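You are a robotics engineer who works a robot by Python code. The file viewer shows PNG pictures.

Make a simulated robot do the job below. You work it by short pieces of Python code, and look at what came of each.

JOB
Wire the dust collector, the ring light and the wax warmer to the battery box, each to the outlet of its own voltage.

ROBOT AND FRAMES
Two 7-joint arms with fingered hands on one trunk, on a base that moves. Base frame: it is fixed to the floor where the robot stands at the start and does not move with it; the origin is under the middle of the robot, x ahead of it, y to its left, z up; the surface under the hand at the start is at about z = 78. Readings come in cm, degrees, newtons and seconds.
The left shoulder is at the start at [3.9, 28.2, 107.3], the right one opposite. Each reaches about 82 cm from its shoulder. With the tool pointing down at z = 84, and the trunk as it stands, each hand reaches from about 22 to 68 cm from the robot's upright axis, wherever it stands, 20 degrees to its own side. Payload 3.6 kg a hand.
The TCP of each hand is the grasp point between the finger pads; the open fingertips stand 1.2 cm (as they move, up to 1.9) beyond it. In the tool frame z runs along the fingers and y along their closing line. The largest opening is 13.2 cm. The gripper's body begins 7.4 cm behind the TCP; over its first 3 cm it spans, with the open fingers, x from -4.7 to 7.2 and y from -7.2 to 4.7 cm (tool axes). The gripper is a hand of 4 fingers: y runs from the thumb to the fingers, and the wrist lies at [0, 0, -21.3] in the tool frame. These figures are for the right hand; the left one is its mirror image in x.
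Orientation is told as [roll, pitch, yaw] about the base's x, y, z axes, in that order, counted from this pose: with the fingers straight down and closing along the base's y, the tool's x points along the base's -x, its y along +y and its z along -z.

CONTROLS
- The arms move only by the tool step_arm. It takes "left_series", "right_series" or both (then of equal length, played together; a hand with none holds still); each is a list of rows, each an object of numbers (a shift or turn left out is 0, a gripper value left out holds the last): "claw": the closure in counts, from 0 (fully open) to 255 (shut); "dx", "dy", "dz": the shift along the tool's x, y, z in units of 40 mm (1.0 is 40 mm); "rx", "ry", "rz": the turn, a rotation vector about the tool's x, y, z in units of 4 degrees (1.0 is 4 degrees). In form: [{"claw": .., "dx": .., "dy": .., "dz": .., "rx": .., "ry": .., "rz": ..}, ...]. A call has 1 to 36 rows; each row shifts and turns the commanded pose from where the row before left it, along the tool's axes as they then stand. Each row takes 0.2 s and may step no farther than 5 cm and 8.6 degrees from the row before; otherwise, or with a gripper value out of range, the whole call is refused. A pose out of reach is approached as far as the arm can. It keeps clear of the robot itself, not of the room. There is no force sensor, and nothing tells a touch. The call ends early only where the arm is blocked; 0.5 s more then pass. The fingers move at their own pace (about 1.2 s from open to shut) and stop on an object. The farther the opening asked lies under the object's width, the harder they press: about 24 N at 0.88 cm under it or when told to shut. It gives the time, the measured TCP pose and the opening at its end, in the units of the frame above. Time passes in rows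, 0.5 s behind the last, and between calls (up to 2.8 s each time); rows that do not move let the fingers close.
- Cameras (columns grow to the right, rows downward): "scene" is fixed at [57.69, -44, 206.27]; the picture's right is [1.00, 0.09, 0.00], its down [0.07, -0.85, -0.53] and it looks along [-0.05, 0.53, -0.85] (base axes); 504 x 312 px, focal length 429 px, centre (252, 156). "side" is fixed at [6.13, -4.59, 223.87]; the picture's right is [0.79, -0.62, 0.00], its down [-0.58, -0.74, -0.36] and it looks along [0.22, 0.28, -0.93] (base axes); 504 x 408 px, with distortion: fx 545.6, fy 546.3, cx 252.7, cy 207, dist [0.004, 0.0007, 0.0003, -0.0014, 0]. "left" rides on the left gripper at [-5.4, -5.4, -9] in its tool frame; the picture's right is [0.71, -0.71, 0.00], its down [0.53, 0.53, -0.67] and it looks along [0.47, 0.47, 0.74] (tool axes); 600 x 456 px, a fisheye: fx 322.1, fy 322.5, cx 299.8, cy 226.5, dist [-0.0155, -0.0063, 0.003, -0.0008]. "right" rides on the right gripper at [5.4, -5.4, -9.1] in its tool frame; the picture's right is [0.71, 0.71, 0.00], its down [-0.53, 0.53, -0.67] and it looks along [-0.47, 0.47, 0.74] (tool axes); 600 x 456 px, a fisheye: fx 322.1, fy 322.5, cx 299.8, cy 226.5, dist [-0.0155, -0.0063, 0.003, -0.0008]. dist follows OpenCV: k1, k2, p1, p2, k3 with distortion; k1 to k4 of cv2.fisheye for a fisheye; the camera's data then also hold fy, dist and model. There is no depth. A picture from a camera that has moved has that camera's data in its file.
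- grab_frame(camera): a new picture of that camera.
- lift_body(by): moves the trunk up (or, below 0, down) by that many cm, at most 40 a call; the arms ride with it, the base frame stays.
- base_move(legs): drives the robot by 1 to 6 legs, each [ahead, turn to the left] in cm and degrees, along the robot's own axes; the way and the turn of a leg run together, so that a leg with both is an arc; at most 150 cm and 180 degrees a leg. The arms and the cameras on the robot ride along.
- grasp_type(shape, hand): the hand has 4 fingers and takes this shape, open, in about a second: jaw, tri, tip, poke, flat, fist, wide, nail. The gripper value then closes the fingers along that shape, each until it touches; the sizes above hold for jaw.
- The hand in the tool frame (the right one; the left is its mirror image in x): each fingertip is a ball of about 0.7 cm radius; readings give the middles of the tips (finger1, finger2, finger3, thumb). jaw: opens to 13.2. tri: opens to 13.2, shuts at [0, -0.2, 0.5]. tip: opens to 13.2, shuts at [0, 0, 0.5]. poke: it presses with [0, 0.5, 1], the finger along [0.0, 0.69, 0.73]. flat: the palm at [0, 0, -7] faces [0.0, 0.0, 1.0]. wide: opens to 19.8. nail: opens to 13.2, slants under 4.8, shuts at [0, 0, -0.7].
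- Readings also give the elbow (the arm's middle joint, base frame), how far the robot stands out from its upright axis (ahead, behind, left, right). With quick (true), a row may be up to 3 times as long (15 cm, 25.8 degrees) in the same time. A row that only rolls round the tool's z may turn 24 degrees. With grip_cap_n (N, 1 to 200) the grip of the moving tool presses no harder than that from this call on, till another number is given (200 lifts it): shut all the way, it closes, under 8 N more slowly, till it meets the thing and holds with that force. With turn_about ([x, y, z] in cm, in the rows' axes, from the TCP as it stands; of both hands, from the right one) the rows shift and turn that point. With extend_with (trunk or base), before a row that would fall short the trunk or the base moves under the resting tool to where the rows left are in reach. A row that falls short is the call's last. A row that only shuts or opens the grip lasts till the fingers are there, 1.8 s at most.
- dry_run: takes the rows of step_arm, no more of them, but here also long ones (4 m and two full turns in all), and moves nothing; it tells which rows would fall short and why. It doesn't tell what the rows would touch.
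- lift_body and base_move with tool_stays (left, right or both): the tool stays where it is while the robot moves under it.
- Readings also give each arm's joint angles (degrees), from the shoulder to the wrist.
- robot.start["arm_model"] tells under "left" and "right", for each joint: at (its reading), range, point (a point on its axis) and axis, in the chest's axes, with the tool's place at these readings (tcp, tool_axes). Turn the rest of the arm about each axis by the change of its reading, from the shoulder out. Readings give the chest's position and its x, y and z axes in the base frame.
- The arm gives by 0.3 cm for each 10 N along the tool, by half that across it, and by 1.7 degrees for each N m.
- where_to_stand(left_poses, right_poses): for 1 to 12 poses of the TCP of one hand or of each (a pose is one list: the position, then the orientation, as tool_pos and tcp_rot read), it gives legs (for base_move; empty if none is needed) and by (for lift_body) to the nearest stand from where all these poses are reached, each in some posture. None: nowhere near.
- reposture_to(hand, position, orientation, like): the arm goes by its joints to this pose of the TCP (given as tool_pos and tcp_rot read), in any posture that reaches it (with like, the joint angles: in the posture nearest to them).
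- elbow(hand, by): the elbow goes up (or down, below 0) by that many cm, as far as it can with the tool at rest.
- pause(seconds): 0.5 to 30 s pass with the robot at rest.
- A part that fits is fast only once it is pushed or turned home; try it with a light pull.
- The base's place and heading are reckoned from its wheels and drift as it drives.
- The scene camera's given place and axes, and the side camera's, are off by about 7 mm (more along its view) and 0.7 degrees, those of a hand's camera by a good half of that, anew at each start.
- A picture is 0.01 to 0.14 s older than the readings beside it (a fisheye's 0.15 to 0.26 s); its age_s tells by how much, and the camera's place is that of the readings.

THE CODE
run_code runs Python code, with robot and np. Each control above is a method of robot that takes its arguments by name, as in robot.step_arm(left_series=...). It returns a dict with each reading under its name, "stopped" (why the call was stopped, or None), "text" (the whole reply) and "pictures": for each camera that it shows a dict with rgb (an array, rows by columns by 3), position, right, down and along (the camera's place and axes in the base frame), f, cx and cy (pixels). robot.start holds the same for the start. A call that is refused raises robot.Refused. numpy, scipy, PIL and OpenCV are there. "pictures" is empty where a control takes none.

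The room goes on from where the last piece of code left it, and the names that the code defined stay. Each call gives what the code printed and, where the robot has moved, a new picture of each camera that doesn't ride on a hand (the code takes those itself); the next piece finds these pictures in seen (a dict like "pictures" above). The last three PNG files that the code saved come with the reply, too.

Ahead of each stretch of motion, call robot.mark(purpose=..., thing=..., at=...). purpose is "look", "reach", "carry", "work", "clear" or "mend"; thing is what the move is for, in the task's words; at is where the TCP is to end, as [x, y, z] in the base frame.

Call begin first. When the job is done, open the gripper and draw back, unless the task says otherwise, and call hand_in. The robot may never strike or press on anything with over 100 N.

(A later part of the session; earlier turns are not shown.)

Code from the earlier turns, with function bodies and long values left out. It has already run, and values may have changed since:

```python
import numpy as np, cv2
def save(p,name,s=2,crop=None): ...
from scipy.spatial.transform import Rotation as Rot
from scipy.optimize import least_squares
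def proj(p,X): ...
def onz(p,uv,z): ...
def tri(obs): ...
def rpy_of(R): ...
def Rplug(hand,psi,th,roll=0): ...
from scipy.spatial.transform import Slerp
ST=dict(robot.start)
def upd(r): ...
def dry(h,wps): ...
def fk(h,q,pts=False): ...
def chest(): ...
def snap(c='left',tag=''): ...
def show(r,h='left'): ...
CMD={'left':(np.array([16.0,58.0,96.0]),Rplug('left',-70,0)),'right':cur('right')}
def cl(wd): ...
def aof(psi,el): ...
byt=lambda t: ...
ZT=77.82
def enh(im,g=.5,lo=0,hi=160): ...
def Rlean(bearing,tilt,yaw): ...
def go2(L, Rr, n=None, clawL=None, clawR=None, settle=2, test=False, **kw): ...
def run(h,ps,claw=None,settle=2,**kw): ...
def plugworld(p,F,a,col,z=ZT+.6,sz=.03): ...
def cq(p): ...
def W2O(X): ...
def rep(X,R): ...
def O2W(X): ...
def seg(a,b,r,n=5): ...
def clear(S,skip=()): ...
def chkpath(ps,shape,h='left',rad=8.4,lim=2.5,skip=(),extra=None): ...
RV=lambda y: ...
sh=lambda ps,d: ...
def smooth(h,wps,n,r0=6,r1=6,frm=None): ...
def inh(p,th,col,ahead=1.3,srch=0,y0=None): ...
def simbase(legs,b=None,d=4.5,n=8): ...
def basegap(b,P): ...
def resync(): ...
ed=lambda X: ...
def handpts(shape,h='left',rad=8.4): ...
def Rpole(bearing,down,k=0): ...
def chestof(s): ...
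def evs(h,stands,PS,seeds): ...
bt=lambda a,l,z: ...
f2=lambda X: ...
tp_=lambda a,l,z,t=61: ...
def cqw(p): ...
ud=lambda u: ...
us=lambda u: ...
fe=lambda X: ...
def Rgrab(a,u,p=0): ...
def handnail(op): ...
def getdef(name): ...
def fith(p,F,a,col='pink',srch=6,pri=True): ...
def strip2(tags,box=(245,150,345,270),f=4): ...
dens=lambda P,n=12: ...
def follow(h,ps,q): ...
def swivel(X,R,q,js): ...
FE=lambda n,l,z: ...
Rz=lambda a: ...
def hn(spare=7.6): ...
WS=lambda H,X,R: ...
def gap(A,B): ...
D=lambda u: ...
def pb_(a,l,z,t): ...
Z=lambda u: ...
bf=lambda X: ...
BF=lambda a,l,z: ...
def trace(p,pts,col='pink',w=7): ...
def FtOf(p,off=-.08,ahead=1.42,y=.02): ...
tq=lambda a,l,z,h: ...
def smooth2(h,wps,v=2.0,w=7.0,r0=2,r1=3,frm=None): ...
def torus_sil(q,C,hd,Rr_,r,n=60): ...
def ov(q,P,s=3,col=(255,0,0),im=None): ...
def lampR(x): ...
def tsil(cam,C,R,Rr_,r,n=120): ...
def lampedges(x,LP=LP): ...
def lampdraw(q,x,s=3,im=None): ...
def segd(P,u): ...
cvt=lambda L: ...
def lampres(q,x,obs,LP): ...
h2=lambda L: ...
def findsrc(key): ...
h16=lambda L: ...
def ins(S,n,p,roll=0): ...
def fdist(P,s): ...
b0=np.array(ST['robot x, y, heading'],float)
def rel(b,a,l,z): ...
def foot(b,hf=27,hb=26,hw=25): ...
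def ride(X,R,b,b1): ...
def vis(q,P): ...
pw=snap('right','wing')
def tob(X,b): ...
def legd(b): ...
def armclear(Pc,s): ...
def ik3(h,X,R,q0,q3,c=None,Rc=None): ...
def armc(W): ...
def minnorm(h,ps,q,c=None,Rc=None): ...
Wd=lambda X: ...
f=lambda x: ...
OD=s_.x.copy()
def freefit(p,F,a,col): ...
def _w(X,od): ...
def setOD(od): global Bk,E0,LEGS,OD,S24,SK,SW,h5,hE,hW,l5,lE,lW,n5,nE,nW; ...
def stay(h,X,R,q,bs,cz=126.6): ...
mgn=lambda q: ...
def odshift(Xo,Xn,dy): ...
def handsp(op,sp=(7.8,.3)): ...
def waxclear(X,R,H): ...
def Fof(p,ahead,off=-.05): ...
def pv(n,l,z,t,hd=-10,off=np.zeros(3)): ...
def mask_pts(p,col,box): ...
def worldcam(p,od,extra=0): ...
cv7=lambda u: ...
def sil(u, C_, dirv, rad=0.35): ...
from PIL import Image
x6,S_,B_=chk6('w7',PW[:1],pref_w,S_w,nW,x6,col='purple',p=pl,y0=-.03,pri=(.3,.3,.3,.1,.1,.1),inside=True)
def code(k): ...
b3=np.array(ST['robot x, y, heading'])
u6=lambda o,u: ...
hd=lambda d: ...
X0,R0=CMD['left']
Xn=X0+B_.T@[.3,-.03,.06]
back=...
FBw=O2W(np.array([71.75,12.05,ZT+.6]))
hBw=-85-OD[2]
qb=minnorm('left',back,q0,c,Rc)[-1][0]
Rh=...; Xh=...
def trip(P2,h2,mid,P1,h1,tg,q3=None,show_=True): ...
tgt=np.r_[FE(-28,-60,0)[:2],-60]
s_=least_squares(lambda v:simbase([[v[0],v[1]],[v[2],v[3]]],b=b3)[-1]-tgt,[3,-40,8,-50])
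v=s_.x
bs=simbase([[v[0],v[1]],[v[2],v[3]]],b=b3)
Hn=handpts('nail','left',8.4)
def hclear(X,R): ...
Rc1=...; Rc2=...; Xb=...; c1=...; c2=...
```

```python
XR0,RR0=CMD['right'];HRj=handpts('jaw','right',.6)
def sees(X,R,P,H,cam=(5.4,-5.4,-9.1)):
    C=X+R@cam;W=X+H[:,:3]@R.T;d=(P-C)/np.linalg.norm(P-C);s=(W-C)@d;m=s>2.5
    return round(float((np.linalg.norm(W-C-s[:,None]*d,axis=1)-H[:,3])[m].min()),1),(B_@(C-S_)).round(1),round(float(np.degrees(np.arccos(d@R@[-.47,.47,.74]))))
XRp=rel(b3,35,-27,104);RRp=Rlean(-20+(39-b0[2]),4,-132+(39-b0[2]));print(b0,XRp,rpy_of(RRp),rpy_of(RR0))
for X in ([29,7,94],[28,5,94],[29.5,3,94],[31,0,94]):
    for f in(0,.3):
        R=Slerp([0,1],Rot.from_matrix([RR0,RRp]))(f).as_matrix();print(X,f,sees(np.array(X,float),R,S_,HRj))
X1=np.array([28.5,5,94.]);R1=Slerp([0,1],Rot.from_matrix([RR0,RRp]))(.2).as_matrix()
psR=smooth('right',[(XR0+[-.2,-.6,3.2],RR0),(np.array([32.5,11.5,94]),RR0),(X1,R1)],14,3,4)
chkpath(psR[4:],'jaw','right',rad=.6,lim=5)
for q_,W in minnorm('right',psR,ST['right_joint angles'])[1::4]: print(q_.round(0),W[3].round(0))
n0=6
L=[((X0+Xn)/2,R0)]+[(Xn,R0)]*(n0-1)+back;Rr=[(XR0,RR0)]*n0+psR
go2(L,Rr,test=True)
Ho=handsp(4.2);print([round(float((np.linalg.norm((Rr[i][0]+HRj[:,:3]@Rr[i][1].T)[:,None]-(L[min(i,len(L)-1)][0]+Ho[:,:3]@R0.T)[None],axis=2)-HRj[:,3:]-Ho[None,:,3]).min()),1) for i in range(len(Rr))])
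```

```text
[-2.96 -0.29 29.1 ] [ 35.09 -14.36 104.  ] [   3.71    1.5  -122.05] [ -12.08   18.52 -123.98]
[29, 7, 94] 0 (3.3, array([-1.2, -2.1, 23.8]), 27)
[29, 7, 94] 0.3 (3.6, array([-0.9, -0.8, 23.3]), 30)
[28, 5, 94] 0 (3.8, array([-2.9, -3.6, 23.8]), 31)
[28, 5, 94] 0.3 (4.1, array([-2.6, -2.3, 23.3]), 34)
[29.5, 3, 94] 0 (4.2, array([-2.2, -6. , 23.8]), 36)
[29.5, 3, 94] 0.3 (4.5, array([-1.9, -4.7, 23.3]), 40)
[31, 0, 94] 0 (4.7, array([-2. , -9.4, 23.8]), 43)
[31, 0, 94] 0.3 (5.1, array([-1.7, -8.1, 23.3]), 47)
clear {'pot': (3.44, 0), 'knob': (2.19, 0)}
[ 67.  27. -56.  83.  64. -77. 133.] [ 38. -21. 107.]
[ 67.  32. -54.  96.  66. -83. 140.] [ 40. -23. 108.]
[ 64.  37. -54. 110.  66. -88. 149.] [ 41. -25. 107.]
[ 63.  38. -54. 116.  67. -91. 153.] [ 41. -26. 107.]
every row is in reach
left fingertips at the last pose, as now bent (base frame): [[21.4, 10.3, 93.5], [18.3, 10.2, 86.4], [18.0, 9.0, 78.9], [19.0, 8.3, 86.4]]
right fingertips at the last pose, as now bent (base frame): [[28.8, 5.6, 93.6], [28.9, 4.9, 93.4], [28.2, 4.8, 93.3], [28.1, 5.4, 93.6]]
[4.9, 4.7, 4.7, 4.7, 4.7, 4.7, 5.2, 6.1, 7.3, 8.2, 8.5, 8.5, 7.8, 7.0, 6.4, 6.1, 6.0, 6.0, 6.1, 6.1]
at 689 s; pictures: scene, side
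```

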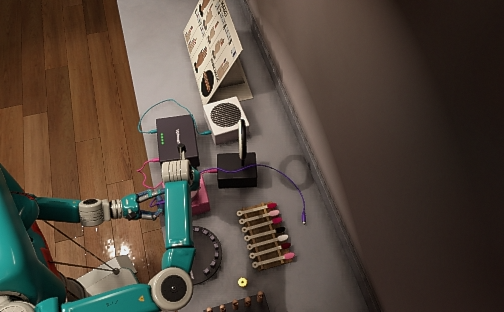

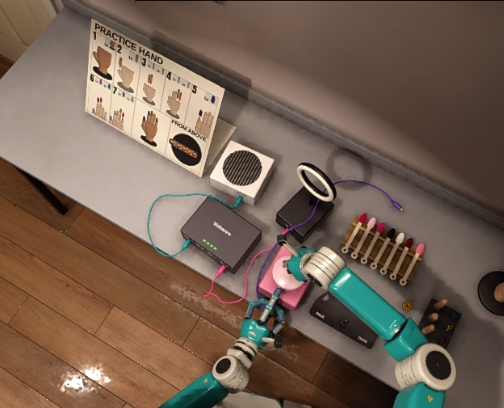

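```python
X1=np.array([29.3,6.5,94.])
psR=smooth('right',[(XR0+[-.1,-.4,3.4],RR0),(np.array([32.7,12,94.2]),RR0),(X1,R1)],13,3,4)
back2=smooth('left',[back[2],back[4],back[6],back[8]],13,3,4,frm=(Xn,R0));print([waxclear(X,R,Ho)[2] for X,R in back2])
L=[((X0+Xn)/2,R0)]+[(Xn,R0)]*(n0-1)+back2;Rr=[(XR0,RR0)]*n0+psR
robot.mark(purpose='clear',thing='purple plug in the wax warmer',at=[float(v) for v in back[-1][0]])
go2(L,Rr,clawL=[255,255]+[cl(4.2)]*(len(L)-2),settle=3)
pr=snap('right','wax done r');pl=snap('left','wax done')
q=cq(pr);u=proj(q,S_)[0].astype(int);print(u)
a=np.array(Image.fromarray(enh(pr['rgb'],.8,0,255)).crop((u[0]-50,u[1]-50,u[0]+50,u[1]+50)).resize((800,800),Image.BICUBIC))
u=proj(cq(pl),S_)[0].astype(int)
b=np.array(Image.fromarray(enh(pl['rgb'],.8,0,255)).crop((u[0]-50,u[1]-40,u[0]+50,u[1]+60)).resize((800,800),Image.BICUBIC))
Image.fromarray(np.hstack([a,b])).save('a.png');save(enh(pr['rgb'],.7,0,255),'b.png',2)
```

```text
[np.float64(0.44), np.float64(0.64), np.float64(0.96), np.float64(1.46), np.float64(2.06), np.float64(2.77), np.float64(3.51), np.float64(4.22), np.float64(4.88), np.float64(5.42), np.float64(5.8), np.float64(6.04), np.float64(6.12)]
stopped: None | t 695.5 left [19.31, 9.56, 86.16] [-0.8, -76.2, 22.4] w 4.09 q [-10.0, 3.3, -50.0, 119.5, -47.2, -42.6, 129.5] elbow [-27.93, 4.89, 84.32] chest [-8.54, -14.93, 115.51]
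["left joints allow a turn about the tool's z of: [360.0, -40.0]", "right joints allow a turn about the tool's z of: [30.0, -330.0]"]
  lag [ 0.03  0.03 -0.05] [-0.15 -0.25 -0.08] tips [[-9.64, 0.01, -0.87], [0.0, 2.69, -0.73], [9.56, 0.03, -0.9], [0.02, -2.76, -0.55]]
stopped: None | t 695.5 right [29.44, 6.48, 93.93] [-8.7, 15.3, -123.4] w 0.0 q [64.7, 36.9, -54.0, 112.4, 66.8, -90.5, 151.5] elbow [41.0, -25.53, 107.7] chest [-8.54, -14.93, 115.51]
["left joints allow a turn about the tool's z of: [360.0, -40.0]", "right joints allow a turn about the tool's z of: [30.0, -330.0]"]
  lag [ 0.14 -0.02 -0.07] [ 0.06 -0.14 -0.23] tips [[0.51, 0.02, 0.64], [0.07, 0.46, 0.51], [-0.52, 0.0, 0.6], [0.0, -0.49, 0.48]]
[273  57]
at 696 s; pictures: scene, side, a.png, b.png
```

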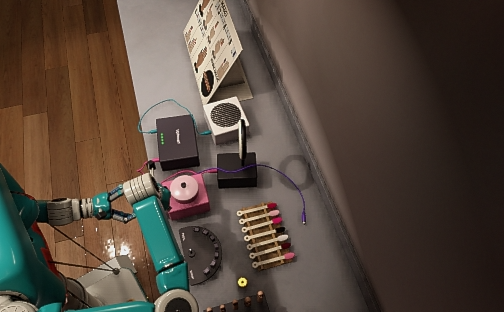

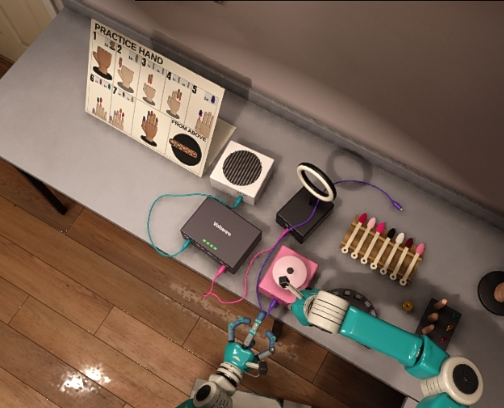

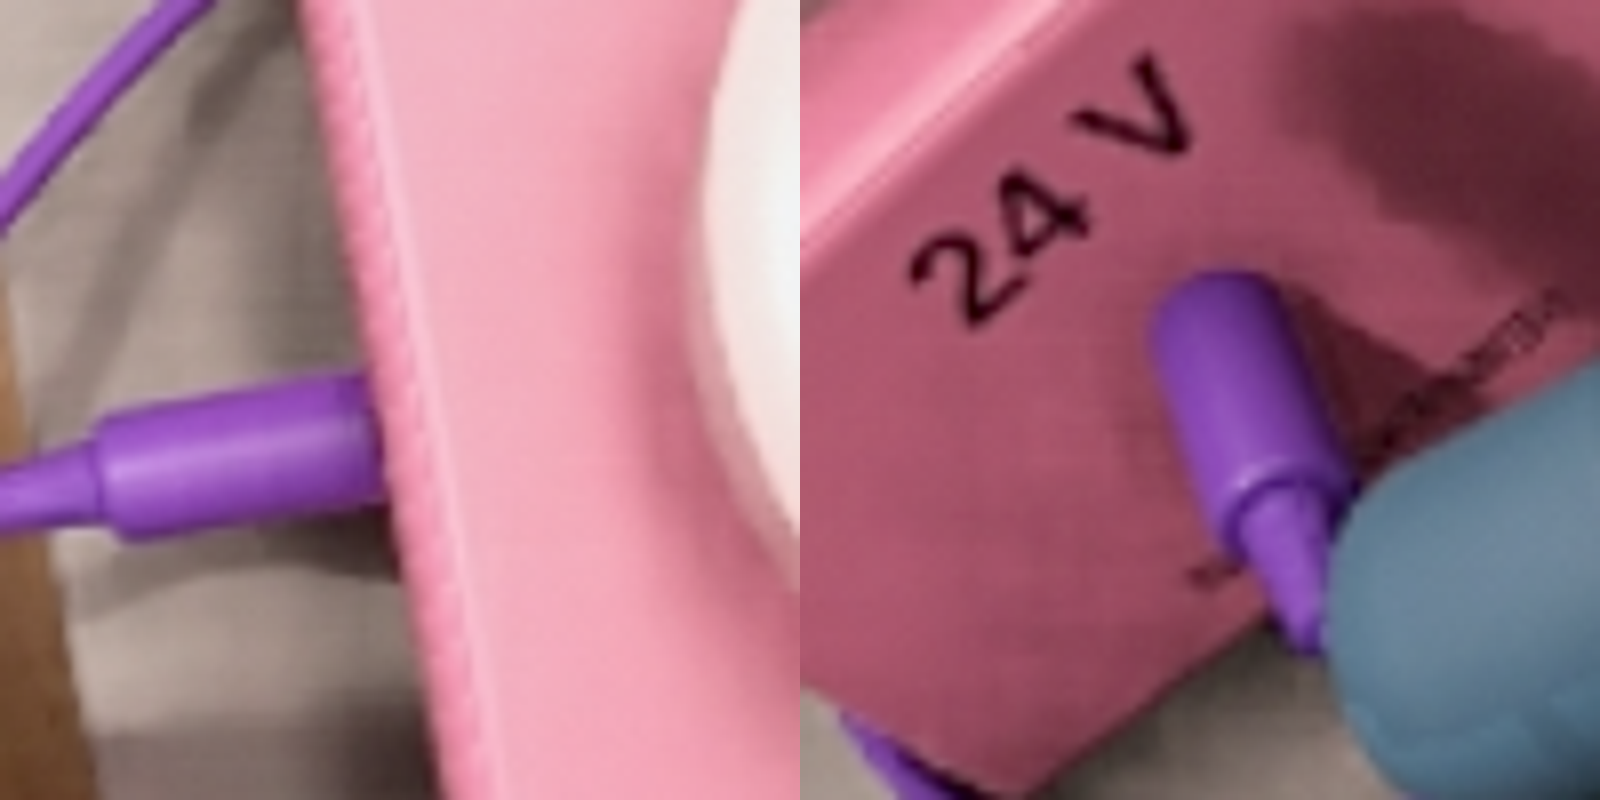

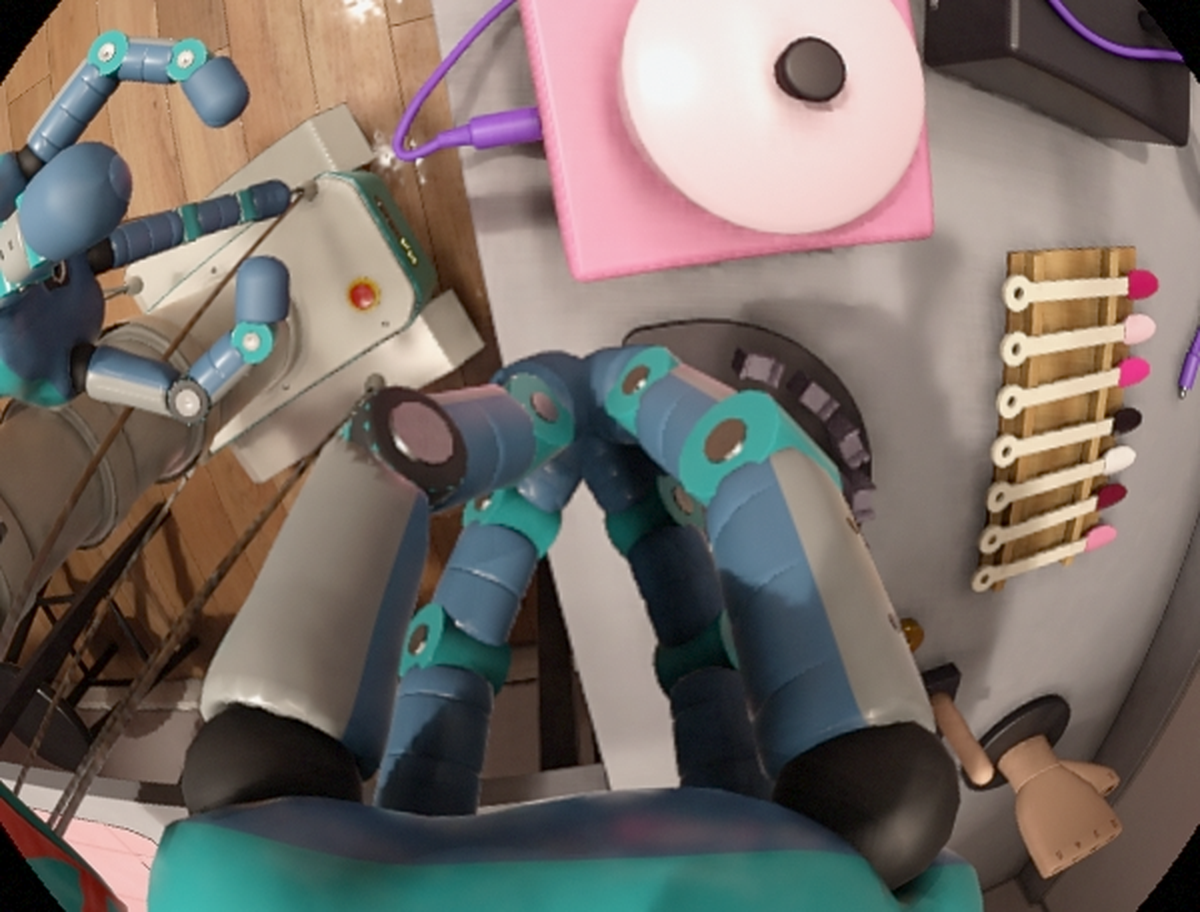

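```python
robot.mark(purpose='reach',thing='purple lead, plug for the battery box',at=[71.6,13.5,85.0])
r=upd(robot.lift_body(by=14));show(r,'left');show(r,'right');resync()
c1,Rc1=chest();Xp=rel(b3,37,31,100);Rp=Rplug('left',b3[2]-18,20)
psL=smooth('left',[(Xp,Rp)],18,4,5);o=minnorm('left',psL,ST['left_joint angles']);print(o[-1][0].round(0),o[-1][1][3].round(0),min(mgn(q) for q,W in o));chkpath(psL,'nail',rad=10,lim=8)
XRp=rel(b3,35,-27,106)
psR=smooth('right',[(XRp,RRp)],18,4,5);o=minnorm('right',psR,ST['right_joint angles']);print(o[-1][0].round(0),o[-1][1][3].round(0))
go2(psL,psR,test=True)
```

```text
stopped: None | t 697.8 left [19.46, 9.5, 100.15] [-0.7, -76.1, 22.4] w 4.09 q [-9.7, 3.6, -50.2, 118.9, -46.5, -43.5, 130.1] elbow [-27.74, 5.39, 98.25] chest [-8.76, -15.27, 129.44]
stopped: None | t 697.8 right [29.33, 6.38, 107.94] [-8.8, 15.3, -123.4] w 0.0 q [54.5, 27.9, -41.9, 110.9, 58.3, -102.2, 144.4] elbow [37.59, -24.86, 115.47] chest [-8.76, -15.27, 129.44]
[   7.   36.   -6.  132.   41. -107.  105.] [-31.  26. 105.] 3.4873283467058513
clear {}
[  39.   54.  -34.  130.   72. -113.  139.] [ 40. -41. 117.]
every row is in reach
left fingertips at the last pose, as now bent (base frame): [[8.3, 35.1, 104.2], [-1.0, 34.4, 100.8], [-8.6, 28.7, 97.7], [1.0, 29.3, 100.7]]
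right fingertips at the last pose, as now bent (base frame): [[35.4, -13.9, 105.5], [35.6, -14.6, 105.7], [34.9, -14.8, 105.5], [34.7, -14.1, 105.6]]
at 698 s; pictures: scene, side
```

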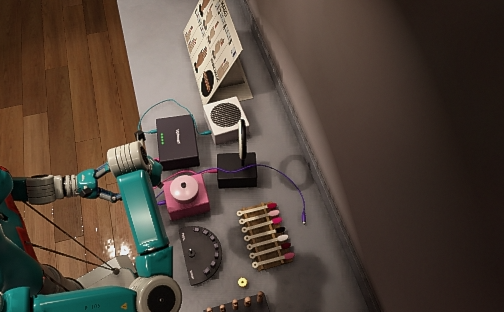

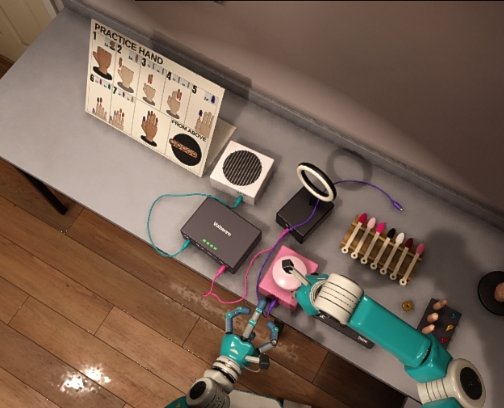

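```python
XRp=rel(b3,37,-27,104.5);RRp=Rlean(10,12,-122)
psR=smooth('right',[(XRp,RRp)],18,4,5);o=minnorm('right',psR,ST['right_joint angles']);print(o[-1][0].round(0),o[-1][1][3].round(0))
go2(psL,psR,clawL=cl(2.3),settle=1)
qp=np.array(ST['left_joint angles'],float)
tgt=np.r_[FE(-28.5,-59.5,0)[:2],-59]
s_=least_squares(lambda v:simbase([[v[0],v[1]],[v[2],v[3]]],b=b3)[-1]-tgt,[3,-40,8,-50]);v=s_.x;legs=[[round(float(v[0]),1),round(float(v[1]),1)],[round(float(v[2]),1),round(float(v[3]),1)]];bs=simbase(legs,b=b3);print(legs,min(legd(b) for b in bs),bs[-1])
c2,Rc2=chestof(tuple(bs[-1])+(129.5,));X2,R2=ride(Xp,Rp,b3,bs[-1])
for q3 in (-30,-35,-40,-50):
    qq,_,W0=ik3('left',X2,R2,qp,q3,c2,Rc2)
    p2=smooth('left',[(np.array([67,6,95.]),Rplug('left',-81,4)),(Xh,Rh),(Xh-[0,0,6.7],Rh)],24,4,5,frm=(X2,R2));o2=minnorm('left',p2,qq,c2,Rc2)
    print(q3,qq.round(0),'elb z %.0f->%.0f'%(ST['left_elbow'][2],W0[3][2]),'X2',X2.round(0),'end',o2[-1][0].round(0),'mgn %.0f'%(min(mgn(q) for q,W in o2)),'ring',min(armc(W)[0] for _,W in o2),'ride',min(armc(np.array([ride(w,np.eye(3),bs[-1],b)[0] for w in W0]))[0] for b in bs))
print('hand',min(hclear(*ride(Xp,Rp,b3,b)) for b in bs))
print('right',[fe(ride(XRp,RRp,b3,b)[0]).round(0).tolist() for b in bs[3::4]],[fe(ride(np.array(ST['right_elbow']),RRp,b3,b)[0]).round(0).tolist() for b in bs[3::4]])
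```

```text
[  40.   55.  -39.  131.   61. -109.  139.] [ 40. -41. 117.]
stopped: None | t 702.1 left [0.19, 32.05, 100.04] [0.1, -20.1, 21.0] w 2.38 q [8.8, 42.2, -9.6, 132.2, 44.3, -102.3, 110.8] elbow [-32.27, 28.12, 106.82] chest [-8.77, -15.28, 129.47]
["left joints allow a turn about the tool's z of: [320.0, -80.0]", "right joints allow a turn about the tool's z of: [30.0, -320.0]"]
  lag [0.04 0.07 0.04] [ 0.12 -0.06  0.03] tips [[-9.43, 0.05, -0.71], [0.05, 1.75, -0.65], [9.18, 0.07, -0.62], [-0.08, -1.92, -0.71]]
stopped: None | t 702.1 right [36.67, -13.13, 104.63] [9.0, 7.8, -121.1] w 0.0 q [46.5, 60.3, -47.4, 131.7, 65.0, -102.3, 142.7] elbow [40.86, -40.94, 121.45] chest [-8.77, -15.28, 129.47]
["left joints allow a turn about the tool's z of: [320.0, -80.0]", "right joints allow a turn about the tool's z of: [30.0, -320.0]"]
  lag [ 0.02 -0.03  0.13] [-0.18  0.08  0.27] tips [[0.51, 0.02, 0.64], [0.07, 0.46, 0.51], [-0.52, 0.0, 0.6], [0.0, -0.49, 0.48]]
[[5.4, -42.3], [6.2, -52.8]] 7.651788788901499 [  2.19 -10.3  -58.95]
-30 [ 19.  67. -30. 133.  54. -81. 129.] elb z 107->118 X2 [ 48. -26. 100.] end [-18.  65.  -9.  61.  82. -55.  30.] mgn 10 ring 3.9 ride 5.3
-35 [ 22.  70. -35. 133.  55. -77. 132.] elb z 107->120 X2 [ 48. -26. 100.] end [ -1.  81. -57.  62. 118. -35.  25.] mgn 10 ring 10.2 ride 7.1
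-40 [ 26.  73. -40. 133.  56. -74. 134.] elb z 107->122 X2 [ 48. -26. 100.] end [  2.  82. -63.  62. 122. -33.  24.] mgn 10 ring 10.7 ride 8.6
-50 [ 34.  78. -50. 134.  57. -68. 138.] elb z 107->125 X2 [ 48. -26. 100.] end [  9.  83. -75.  62. 131. -30.  19.] mgn 9 ring 11.5 ride 11.3
hand (6.705123572071525, 'knob')
right [[-4.0, -88.0, 27.0], [-14.0, -98.0, 27.0], [-32.0, -103.0, 27.0], [-50.0, -100.0, 27.0]] [[-20.0, -111.0, 44.0], [-38.0, -113.0, 44.0], [-60.0, -106.0, 44.0], [-76.0, -90.0, 44.0]]
at 702 s; pictures: scene, side
```

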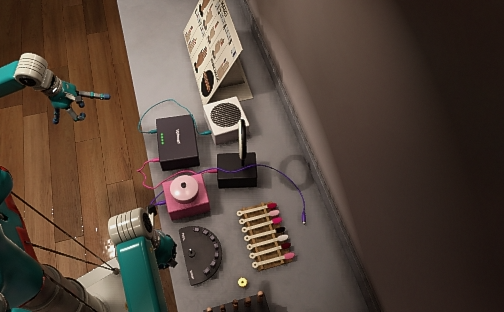

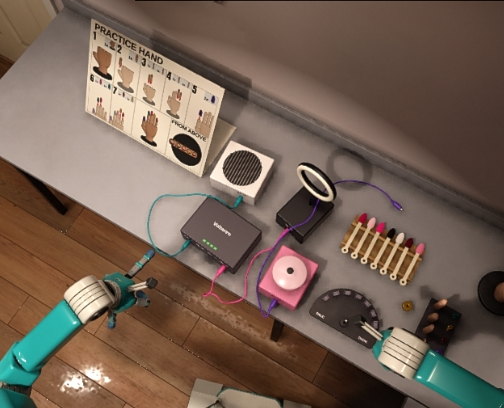

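```python
pr=snap('right','wing2');save(enh(pr['rgb'],.65,0,255),'a.png',2);save(enh(pw['rgb'],.65,0,255),'b.png',2)
qw=cq(pw);g=lambda u,z:fe(onz(qw,np.array(u)/2,z)).tolist()
print('card',g((165,760),ZT+5),g((165,760),ZT+25),'cam',fe(qw['position']),fe(cq(pr)['position']))
```

```text
card [-90.2, -129.6, 5.0] [-23.3, -85.7, 25.0] cam [ 10.2 -63.7  35. ] [  1.8 -67.6  35.8]
at 702 s; pictures: a.png, b.png
```

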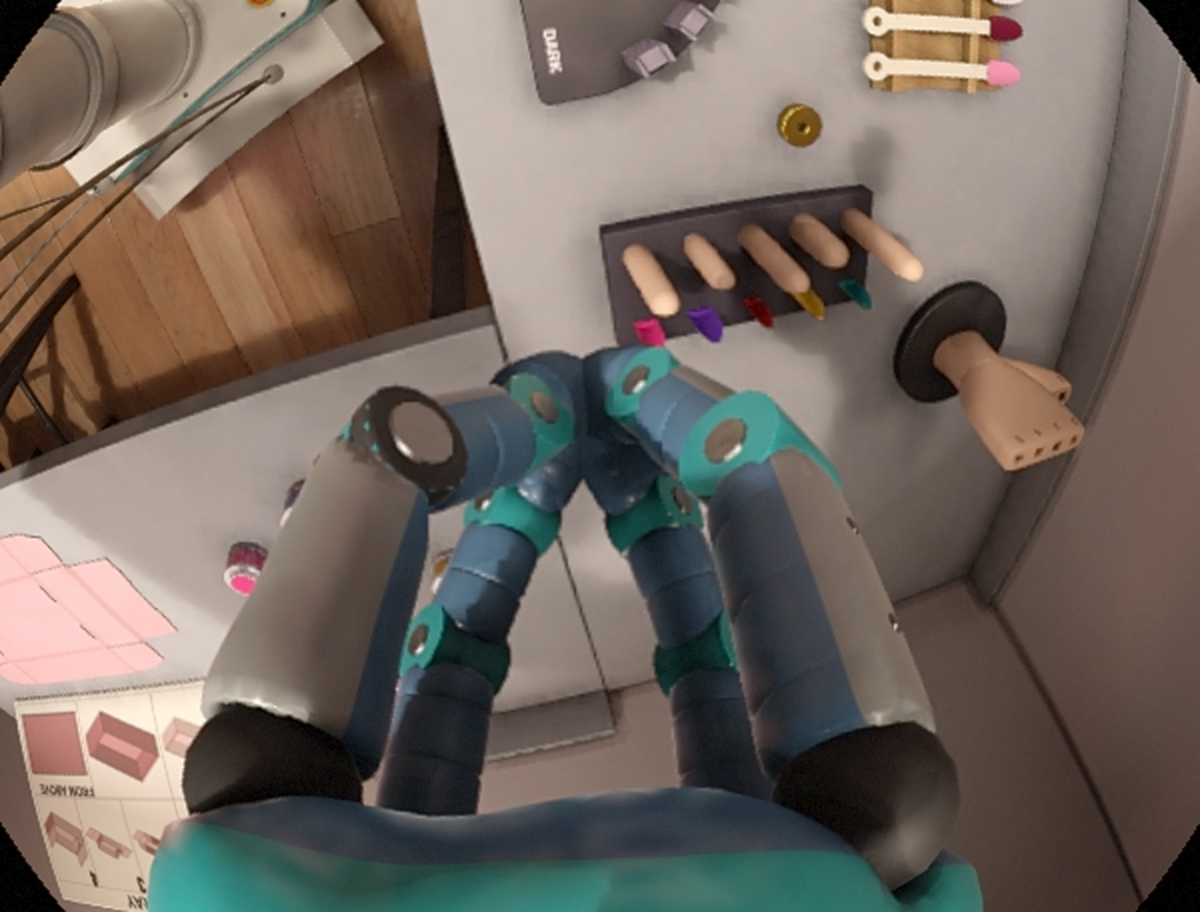

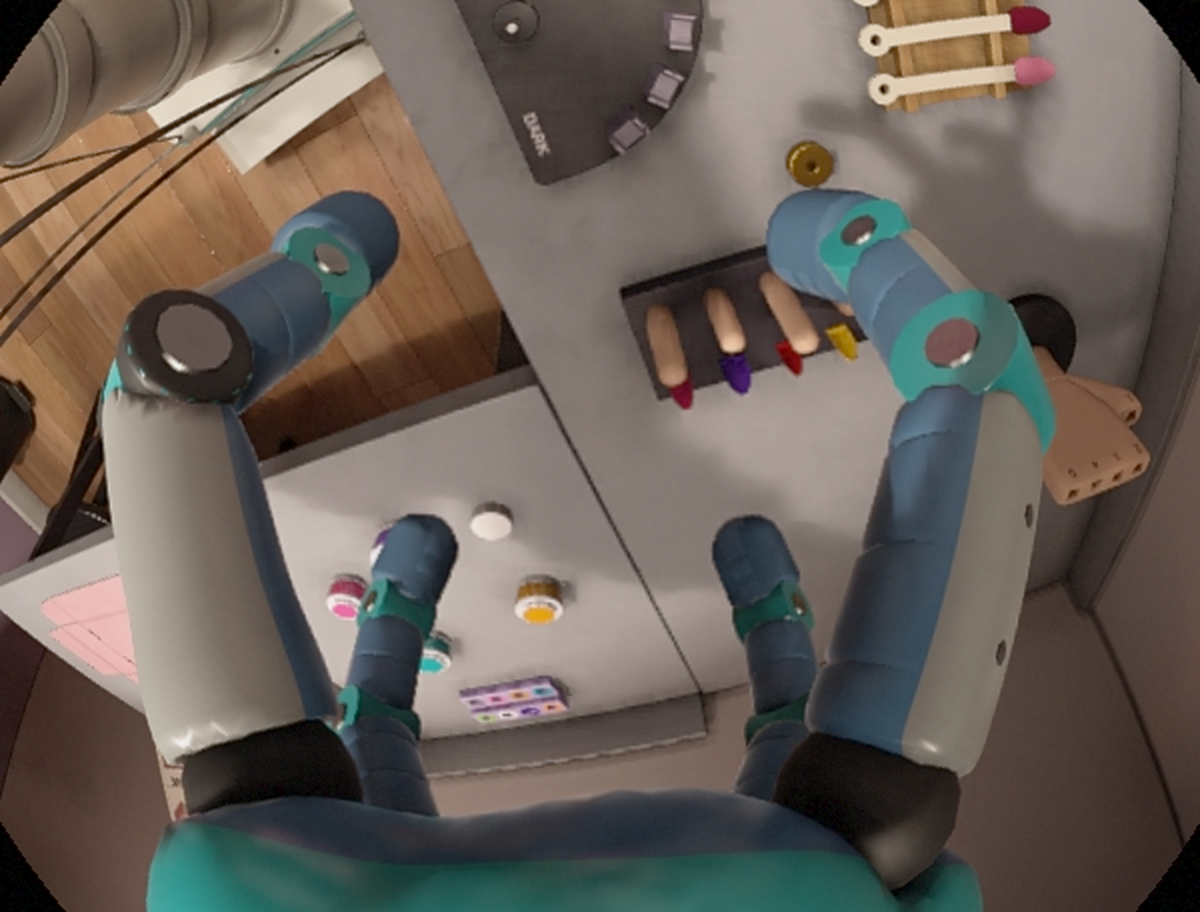

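```python
qr=cq(pr);g=lambda u,z:fe(onz(qr,np.array(u)/2,z)).round(1).tolist()
print('card foot',g((15,702),ZT),g((205,680),ZT),'wing edge',g((495,325),ZT),g((0,485),ZT),'back',g((610,692),ZT))
print('front edge',g((418,0),ZT),g((492,310),ZT))
print('top',[g((62,880),ZT+z) for z in(10,15,20,25)])
```

```text
card foot [-83.8, -119.0, 0.0] [-44.6, -119.7, 0.0] wing edge [-0.5, -88.3, 0.0] [-46.4, -87.0, 0.0] back [-0.6, -141.7, 0.0]
front edge [0.1, -67.6, 0.0] [-0.4, -87.2, 0.0]
top [[-165.1, -195.3, 10.0], [-132.7, -170.5, 15.0], [-100.3, -145.7, 20.0], [-67.9, -120.9, 25.0]]
at 702 s; pictures: none, as the robot has not moved
```

```python
r=upd(robot.elbow(hand='left',by=15));show(r,'left');resync()
qp=np.array(ST['left_joint angles'],float);c1,Rc1=chest();W0=fk('left',qp,True)[2]@Rc1.T+c1
rc=min(armc(np.array([ride(w,np.eye(3),b3,b)[0] for w in W0]))[0] for b in bs);hc=min(hclear(*ride(*CMD['left'],b3,b)) for b in bs);print(rc,hc)
assert rc>6 and hc[0]>4
r=upd(robot.base_move(legs=legs));show(r,'left');resync();b4=np.array(ST['robot x, y, heading']);print(b4,fe(np.r_[b4[:2],0]),legd(b4),ST['right_tool_pos'])
pl=snap('left','turnedB');save(enh(pl['rgb'],.7,0,255),'a.png',2);psd=snap('side');psc=snap('scene')
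```

```text
stopped: None | t 703.5 left [0.15, 32.07, 100.05] [0.2, -20.1, 21.1] w 2.37 q [25.5, 73.0, -39.7, 133.2, 56.0, -74.3, 133.5] elbow [-34.56, 36.75, 121.56] chest [-8.7, -15.35, 129.58]
8.6 (6.7795746437083615, 'knob')
stopped: None | t 708.9 left [52.2, -28.49, 99.92] [0.2, -19.9, -75.7] w 2.37 q [25.7, 72.6, -39.7, 133.2, 56.0, -74.9, 133.6] elbow [61.2, 5.53, 121.46] chest [6.29, -13.8, 129.52]
[  6.33 -13.77 -57.5 ] [-26.  -64.3 -77.8] 3.9721143665894054 [3.15, -59.42, 104.72]
at 709 s; pictures: scene, side, a.png
```

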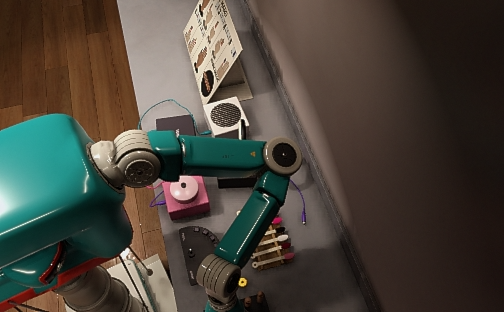

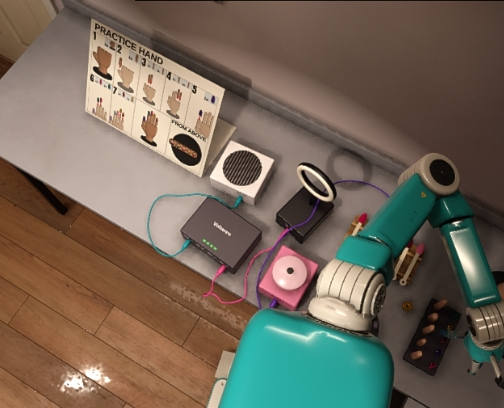

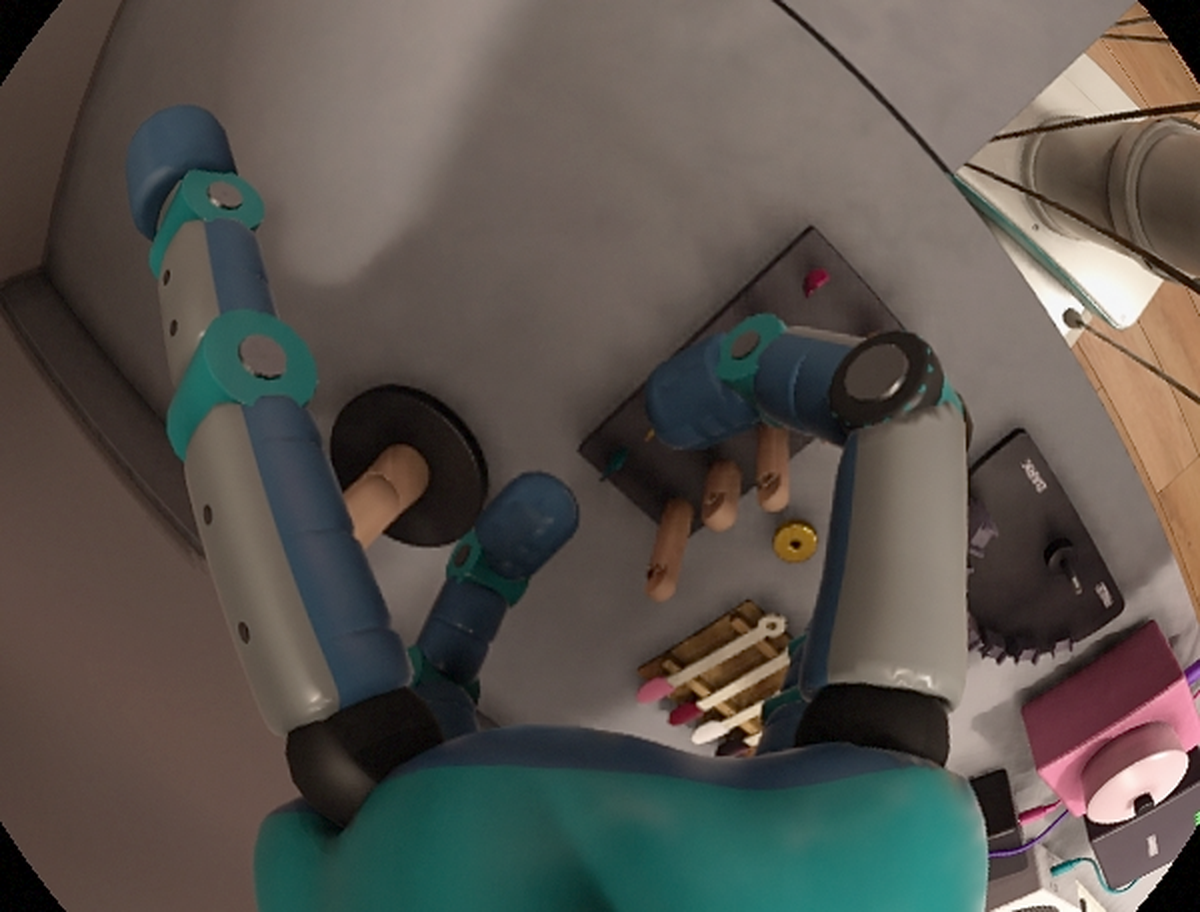

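```python
ql=cq(pl);g=lambda u,z:onz(ql,np.array(u)/2-.25,z)
nut=onz(qr,np.array((800,125))/2-.25,ZT+1)
LM=[('nut',O2W(nut),g((795,541),ZT+1)),('corner',O2W(onz(qr,np.array((492,310))/2,ZT)),g((955,175),ZT)),('board',O2W(onz(qr,np.array((866,186))/2,ZT+2)),None),('dialcorner',O2W(onz(qr,np.array((543,102))/2,ZT+1)),g((1021,430),ZT+1)),('stick',O2W(onz(qr,np.array((876,66))/2,ZT+2)),g((772,625),ZT+2)),('pink',O2W(onz(qr,np.array((1003,73))/2,ZT+1.5)),g((654,690),ZT+1.5))]
LM=[l for l in LM if l[2] is not None]
for n_,a,b in LM: print(n_,W2O(a),b,(b-W2O(a))[:2])
A_=np.array([l[1][:2] for l in LM]);Bq=np.array([l[2][:2] for l in LM])
f=lambda x:(Rot.from_euler('z',x[2],degrees=True).apply(np.c_[A_-[40,40],np.zeros(len(A_))])[:,:2]+[40,40]+x[:2]-Bq).ravel()
s_=least_squares(f,OD);print(OD,s_.x,s_.fun.round(2))
print('nut by scene',onz(cqw(psc),(242.3,282),ZT+1),nut)
```

```text
nut [54.49 -9.52 78.82] [ 54.33 -11.42  78.82] [-0.16 -1.9 ]
corner [ 38.73 -25.27  77.82] [ 38.58 -27.47  77.82] [-0.15 -2.2 ]
dialcorner [ 39.24 -11.7   78.82] [ 39.51 -13.32  78.82] [ 0.28 -1.62]
stick [57.67 -4.14 79.82] [57.61 -6.44 79.82] [-0.06 -2.3 ]
pink [68.62 -0.1  79.32] [68.07 -2.63 79.32] [-0.56 -2.53]
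[-0.93  0.1   0.95] [-0.65 -1.91  0.47] [ 0.04 -0.23 -0.11  0.2  -0.42 -0.38 -0.02  0.14  0.51  0.28]
nut by scene [54.28 -9.37 78.82] [54.49 -9.52 78.82]
at 709 s; pictures: none, as the robot has not moved
```

```python
setOD([-.75,-1.95,.6]);print(fe(np.r_[b4[:2],0]),legd(b4))
FB=W2O(FBw);hB=hBw+OD[2];PBo=FB-1.45*aof(hB,0);print(FB,hB,PBo)
Rh=Rplug('left',hB,0);Xh=np.r_[PBo[:2]+[-.3,0],84.5]
ps=smooth('left',[(np.array([60,-11,99.]),Rplug('left',-79,12)),(np.array([68.3,5.5,93.]),Rplug('left',-84,3)),(Xh,Rh)],26,6,9)
o=minnorm('left',ps+[(Xh-[0,0,6.2],Rh)],ST['left_joint angles']);mc=min(armc(W)[0] for _,W in o);print('ring',mc,'wall',min(armc(W)[1] for _,W in o),o[-1][0].round(0),min(mgn(q) for q,W in o))
chkpath(ps+[(Xh-[-.3,0,6.2],Rh)],'nail',rad=10,lim=8)
model=g((408,465),ZT+1);print('model',model,min((np.linalg.norm((X+Hn[:,:3]@R.T)[:,:2]-model[:2],axis=1)-Hn[:,3]).min()-6 for X,R in ps))
t=dry('left',ps);print(t[:80])
if mc>6 and t.startswith('every'):
    robot.mark(purpose='reach',thing='purple lead, plug for the battery box',at=[float(PBo[0]),float(PBo[1]),78.35])
    r=run('left',ps,settle=4)
    pl=snap('left','V hover');save(enh(pl['rgb'],.7,0,255),'a.png',2)
```

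```text
[-25.2 -62.6 -77.8] 4.1645844518638
[71.76  9.8  78.42] -85.34816705714444 [71.65 11.25 78.42]
ring 11.8 wall 4.4 [ -4.  85. -61.  74. 112. -28.  34.] 9.243236679063727
clear {'wall': (2.24, 26), 'rack': (0.52, 26), 'table': (0.5, 26)}
model [ 75.27 -25.15  78.82] 7.780473501184508
every row is in reach
left fingertips at the last pose, as now bent (base frame)
stopped: None | t 715.0 left [71.38, 11.05, 84.51] [0.0, 0.1, -85.1] w 2.37 q [-5.1, 97.6, -61.6, 85.9, 116.7, -26.1, 35.7] elbow [57.86, 15.94, 130.89] chest [6.39, -13.79, 129.59]
["left joints allow a turn about the tool's z of: [210.0, -140.0]"]
  lag [ 0.03 -0.2   0.01] [0.1  0.01 0.25] tips [[-9.43, 0.05, -0.71], [0.01, 1.92, -0.71], [9.03, -0.03, -0.41], [-0.08, -1.92, -0.71]]
at 715 s; pictures: scene, side, a.png
```

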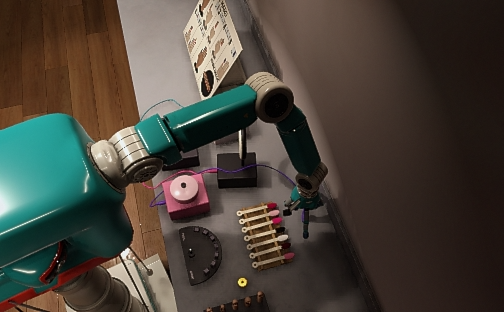

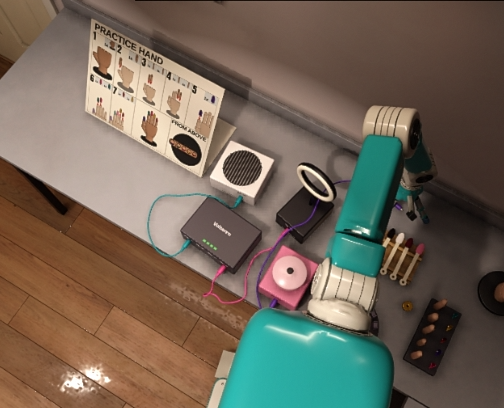

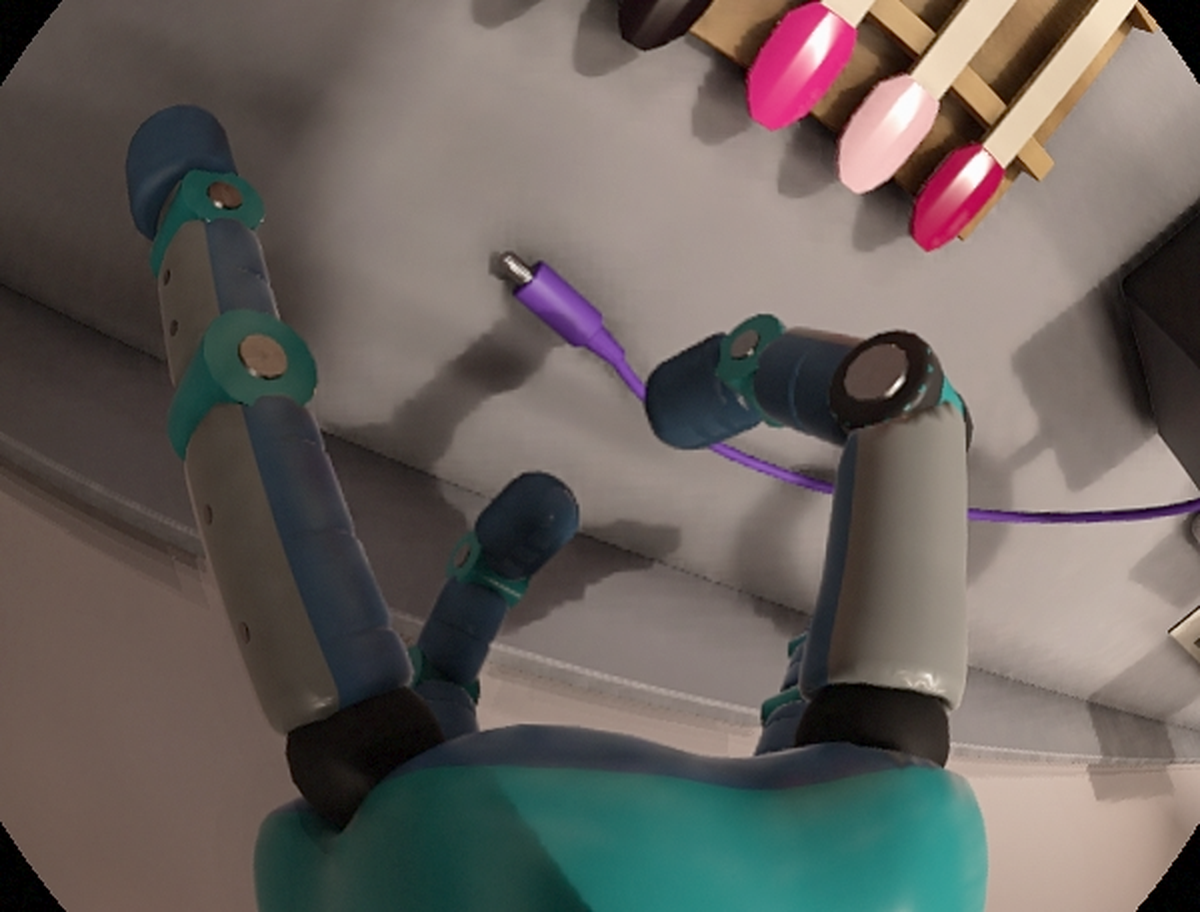

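```python
q=cq(pl);F0_=onz(q,(528/2,277/2),ZT+.6)
FB,aB,im=plugworld(pl,F0_,aof(-85,0),'purple');Image.fromarray(im).save('a.png')
hB=hd(aB);PBo=FB-1.45*aof(hB,0);Rv=Rplug('left',hB,0)
tips=[onz(q,np.array(u)/2,ZT+1.5) for u in((770,128),(855,192),(925,250),(645,48))];print(np.round(tips,1))
U1,U2=onz(q,(330/2,430/2),ZT),onz(q,(800/2,610/2),ZT);d=(U1-U2)/np.linalg.norm(U1-U2);print('upstand foot',U1,U2,hd(d),'dist',np.cross(d,PBo-U1)[2])
H=handnail(1.9);W=np.r_[PBo[:2],78.35]+H[:,:3]@Rv.T
print('to rack tips',[(np.linalg.norm(W-t,axis=1)-H[:,3]).min().round(1) for t in tips],'to upstand',(np.abs(np.cross(d,W-U1)[:,2])-H[:,3])[W[:,2]<85.5].min())
print('cord',[(Rv.T@(onz(q,np.array(u)/2,ZT+.2)-PBo)).round(1).tolist() for u in((640,392),(720,452),(830,490),(975,516),(1100,515))])
for t in('U closed','U reseat','G closed'): print(t,byt(t)['pose'][0],byt(t)['tips'].round(2).tolist())
```

```text
V hover F [72.49  9.26 78.42] heading -86.5 el -1.3
[[65.2  9.6 79.3]
 [64.3 12.2 79.3]
 [63.4 14.7 79.3]
 [66.3  6.5 79.3]]
upstand foot [81.81  8.89 77.82] [74.69 29.19 77.82] -70.68237731828467 dist -8.278878586576706
to rack tips [np.float64(2.3), np.float64(3.3), np.float64(5.4), np.float64(3.7)] to upstand 2.28207680959234
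cord [[3.7, 0.6, 0.4], [7.5, 0.3, 0.4], [11.9, -1.6, 0.4], [18.2, -5.7, 0.4], [24.4, -11.4, 0.4]]
U closed [72.79 12.2  78.67] [[-8.56, 0.0, -0.07], [0.05, 1.12, -0.68], [8.33, 0.02, 0.0], [0.07, -0.87, -0.95]]
U reseat [73.45 10.11 78.38] [[-8.59, -0.07, -0.26], [-0.08, 1.01, -0.71], [8.63, -0.03, -0.05], [-0.01, -1.11, -0.75]]
G closed [15.63 74.   78.53] [[-8.59, 0.01, -0.12], [-0.01, 1.02, -0.65], [8.61, 0.01, -0.16], [-0.02, -0.94, -0.7]]
at 715 s; pictures: a.png
```

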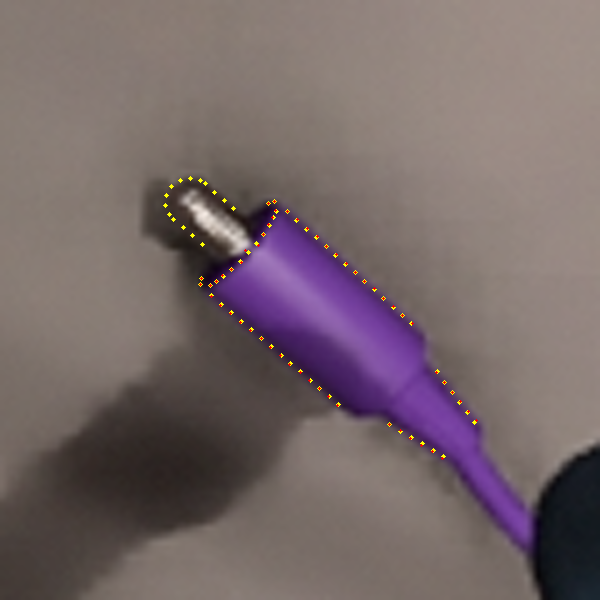

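```python
setOD(OD+[.7,-.5,0])
Xl=np.r_[PBo[:2],ZT+2.4]
A=smooth('left',[(Xl+[-.15,.05,1.8],Rv),(Xl,Rv)],8,2,3)
run('left',A,claw=np.linspace(cl(2.3),cl(2.0),8),settle=3)
pb=snap('left','V1');F1,a1,im=plugworld(pb,FB,aB,'purple');Image.fromarray(im).save('a.png');save(enh(pb['rgb'],.7,0,255),'c.png',2)
q1,q0_=cq(pb),cq(pl)
print([tri([(q0_,proj(q0_,FB-s*aB)[0]),(q1,proj(q1,F1-s*a1)[0])]) for s in(0,2.3)],freefit(pb,F1,a1,'purple'),pb['pose'][0])
u1=byt('U1');Fu,au,_=plugworld(u1,np.array([73.4,11.1,78.42]),aof(-60,0),'purple');print('last time',freefit(u1,Fu,au,'purple'),u1['pose'][0],Fu-1.45*au)
```

```text
stopped: None | t 717.3 left [72.49, 10.63, 80.27] [-0.1, 0.0, -86.3] w 2.08 q [-2.1, 88.6, -61.5, 76.1, 113.5, -29.1, 33.4] elbow [58.09, 15.35, 126.36] chest [6.4, -13.79, 129.59]
["left joints allow a turn about the tool's z of: [210.0, -170.0]"]
  lag [ 0.09 -0.07  0.05] [-0.01  0.1   0.22] tips [[-9.55, -0.05, -0.91], [0.05, 1.78, -0.71], [9.26, -0.01, -0.64], [0.05, -1.63, -0.75]]
V1 F [72.59  9.25 78.42] heading -86.7 el -0.4
[(array([72.46,  9.19, 78.6 ]), [[-0.8, 0.3], [1.0, -0.4]]), (array([72.42, 11.56, 78.42]), [[-0.8, 0.3], [0.9, -0.4]])] [72.67  9.33 78.26] [72.42 10.55 80.28]
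U1 F [73.44 11.17 78.42] heading -58.8 el -1.2
last time [73.46 11.22 78.33] [72.79 12.33 80.25] [72.69 12.41 78.45]
at 717 s; pictures: scene, side, a.png, c.png
```

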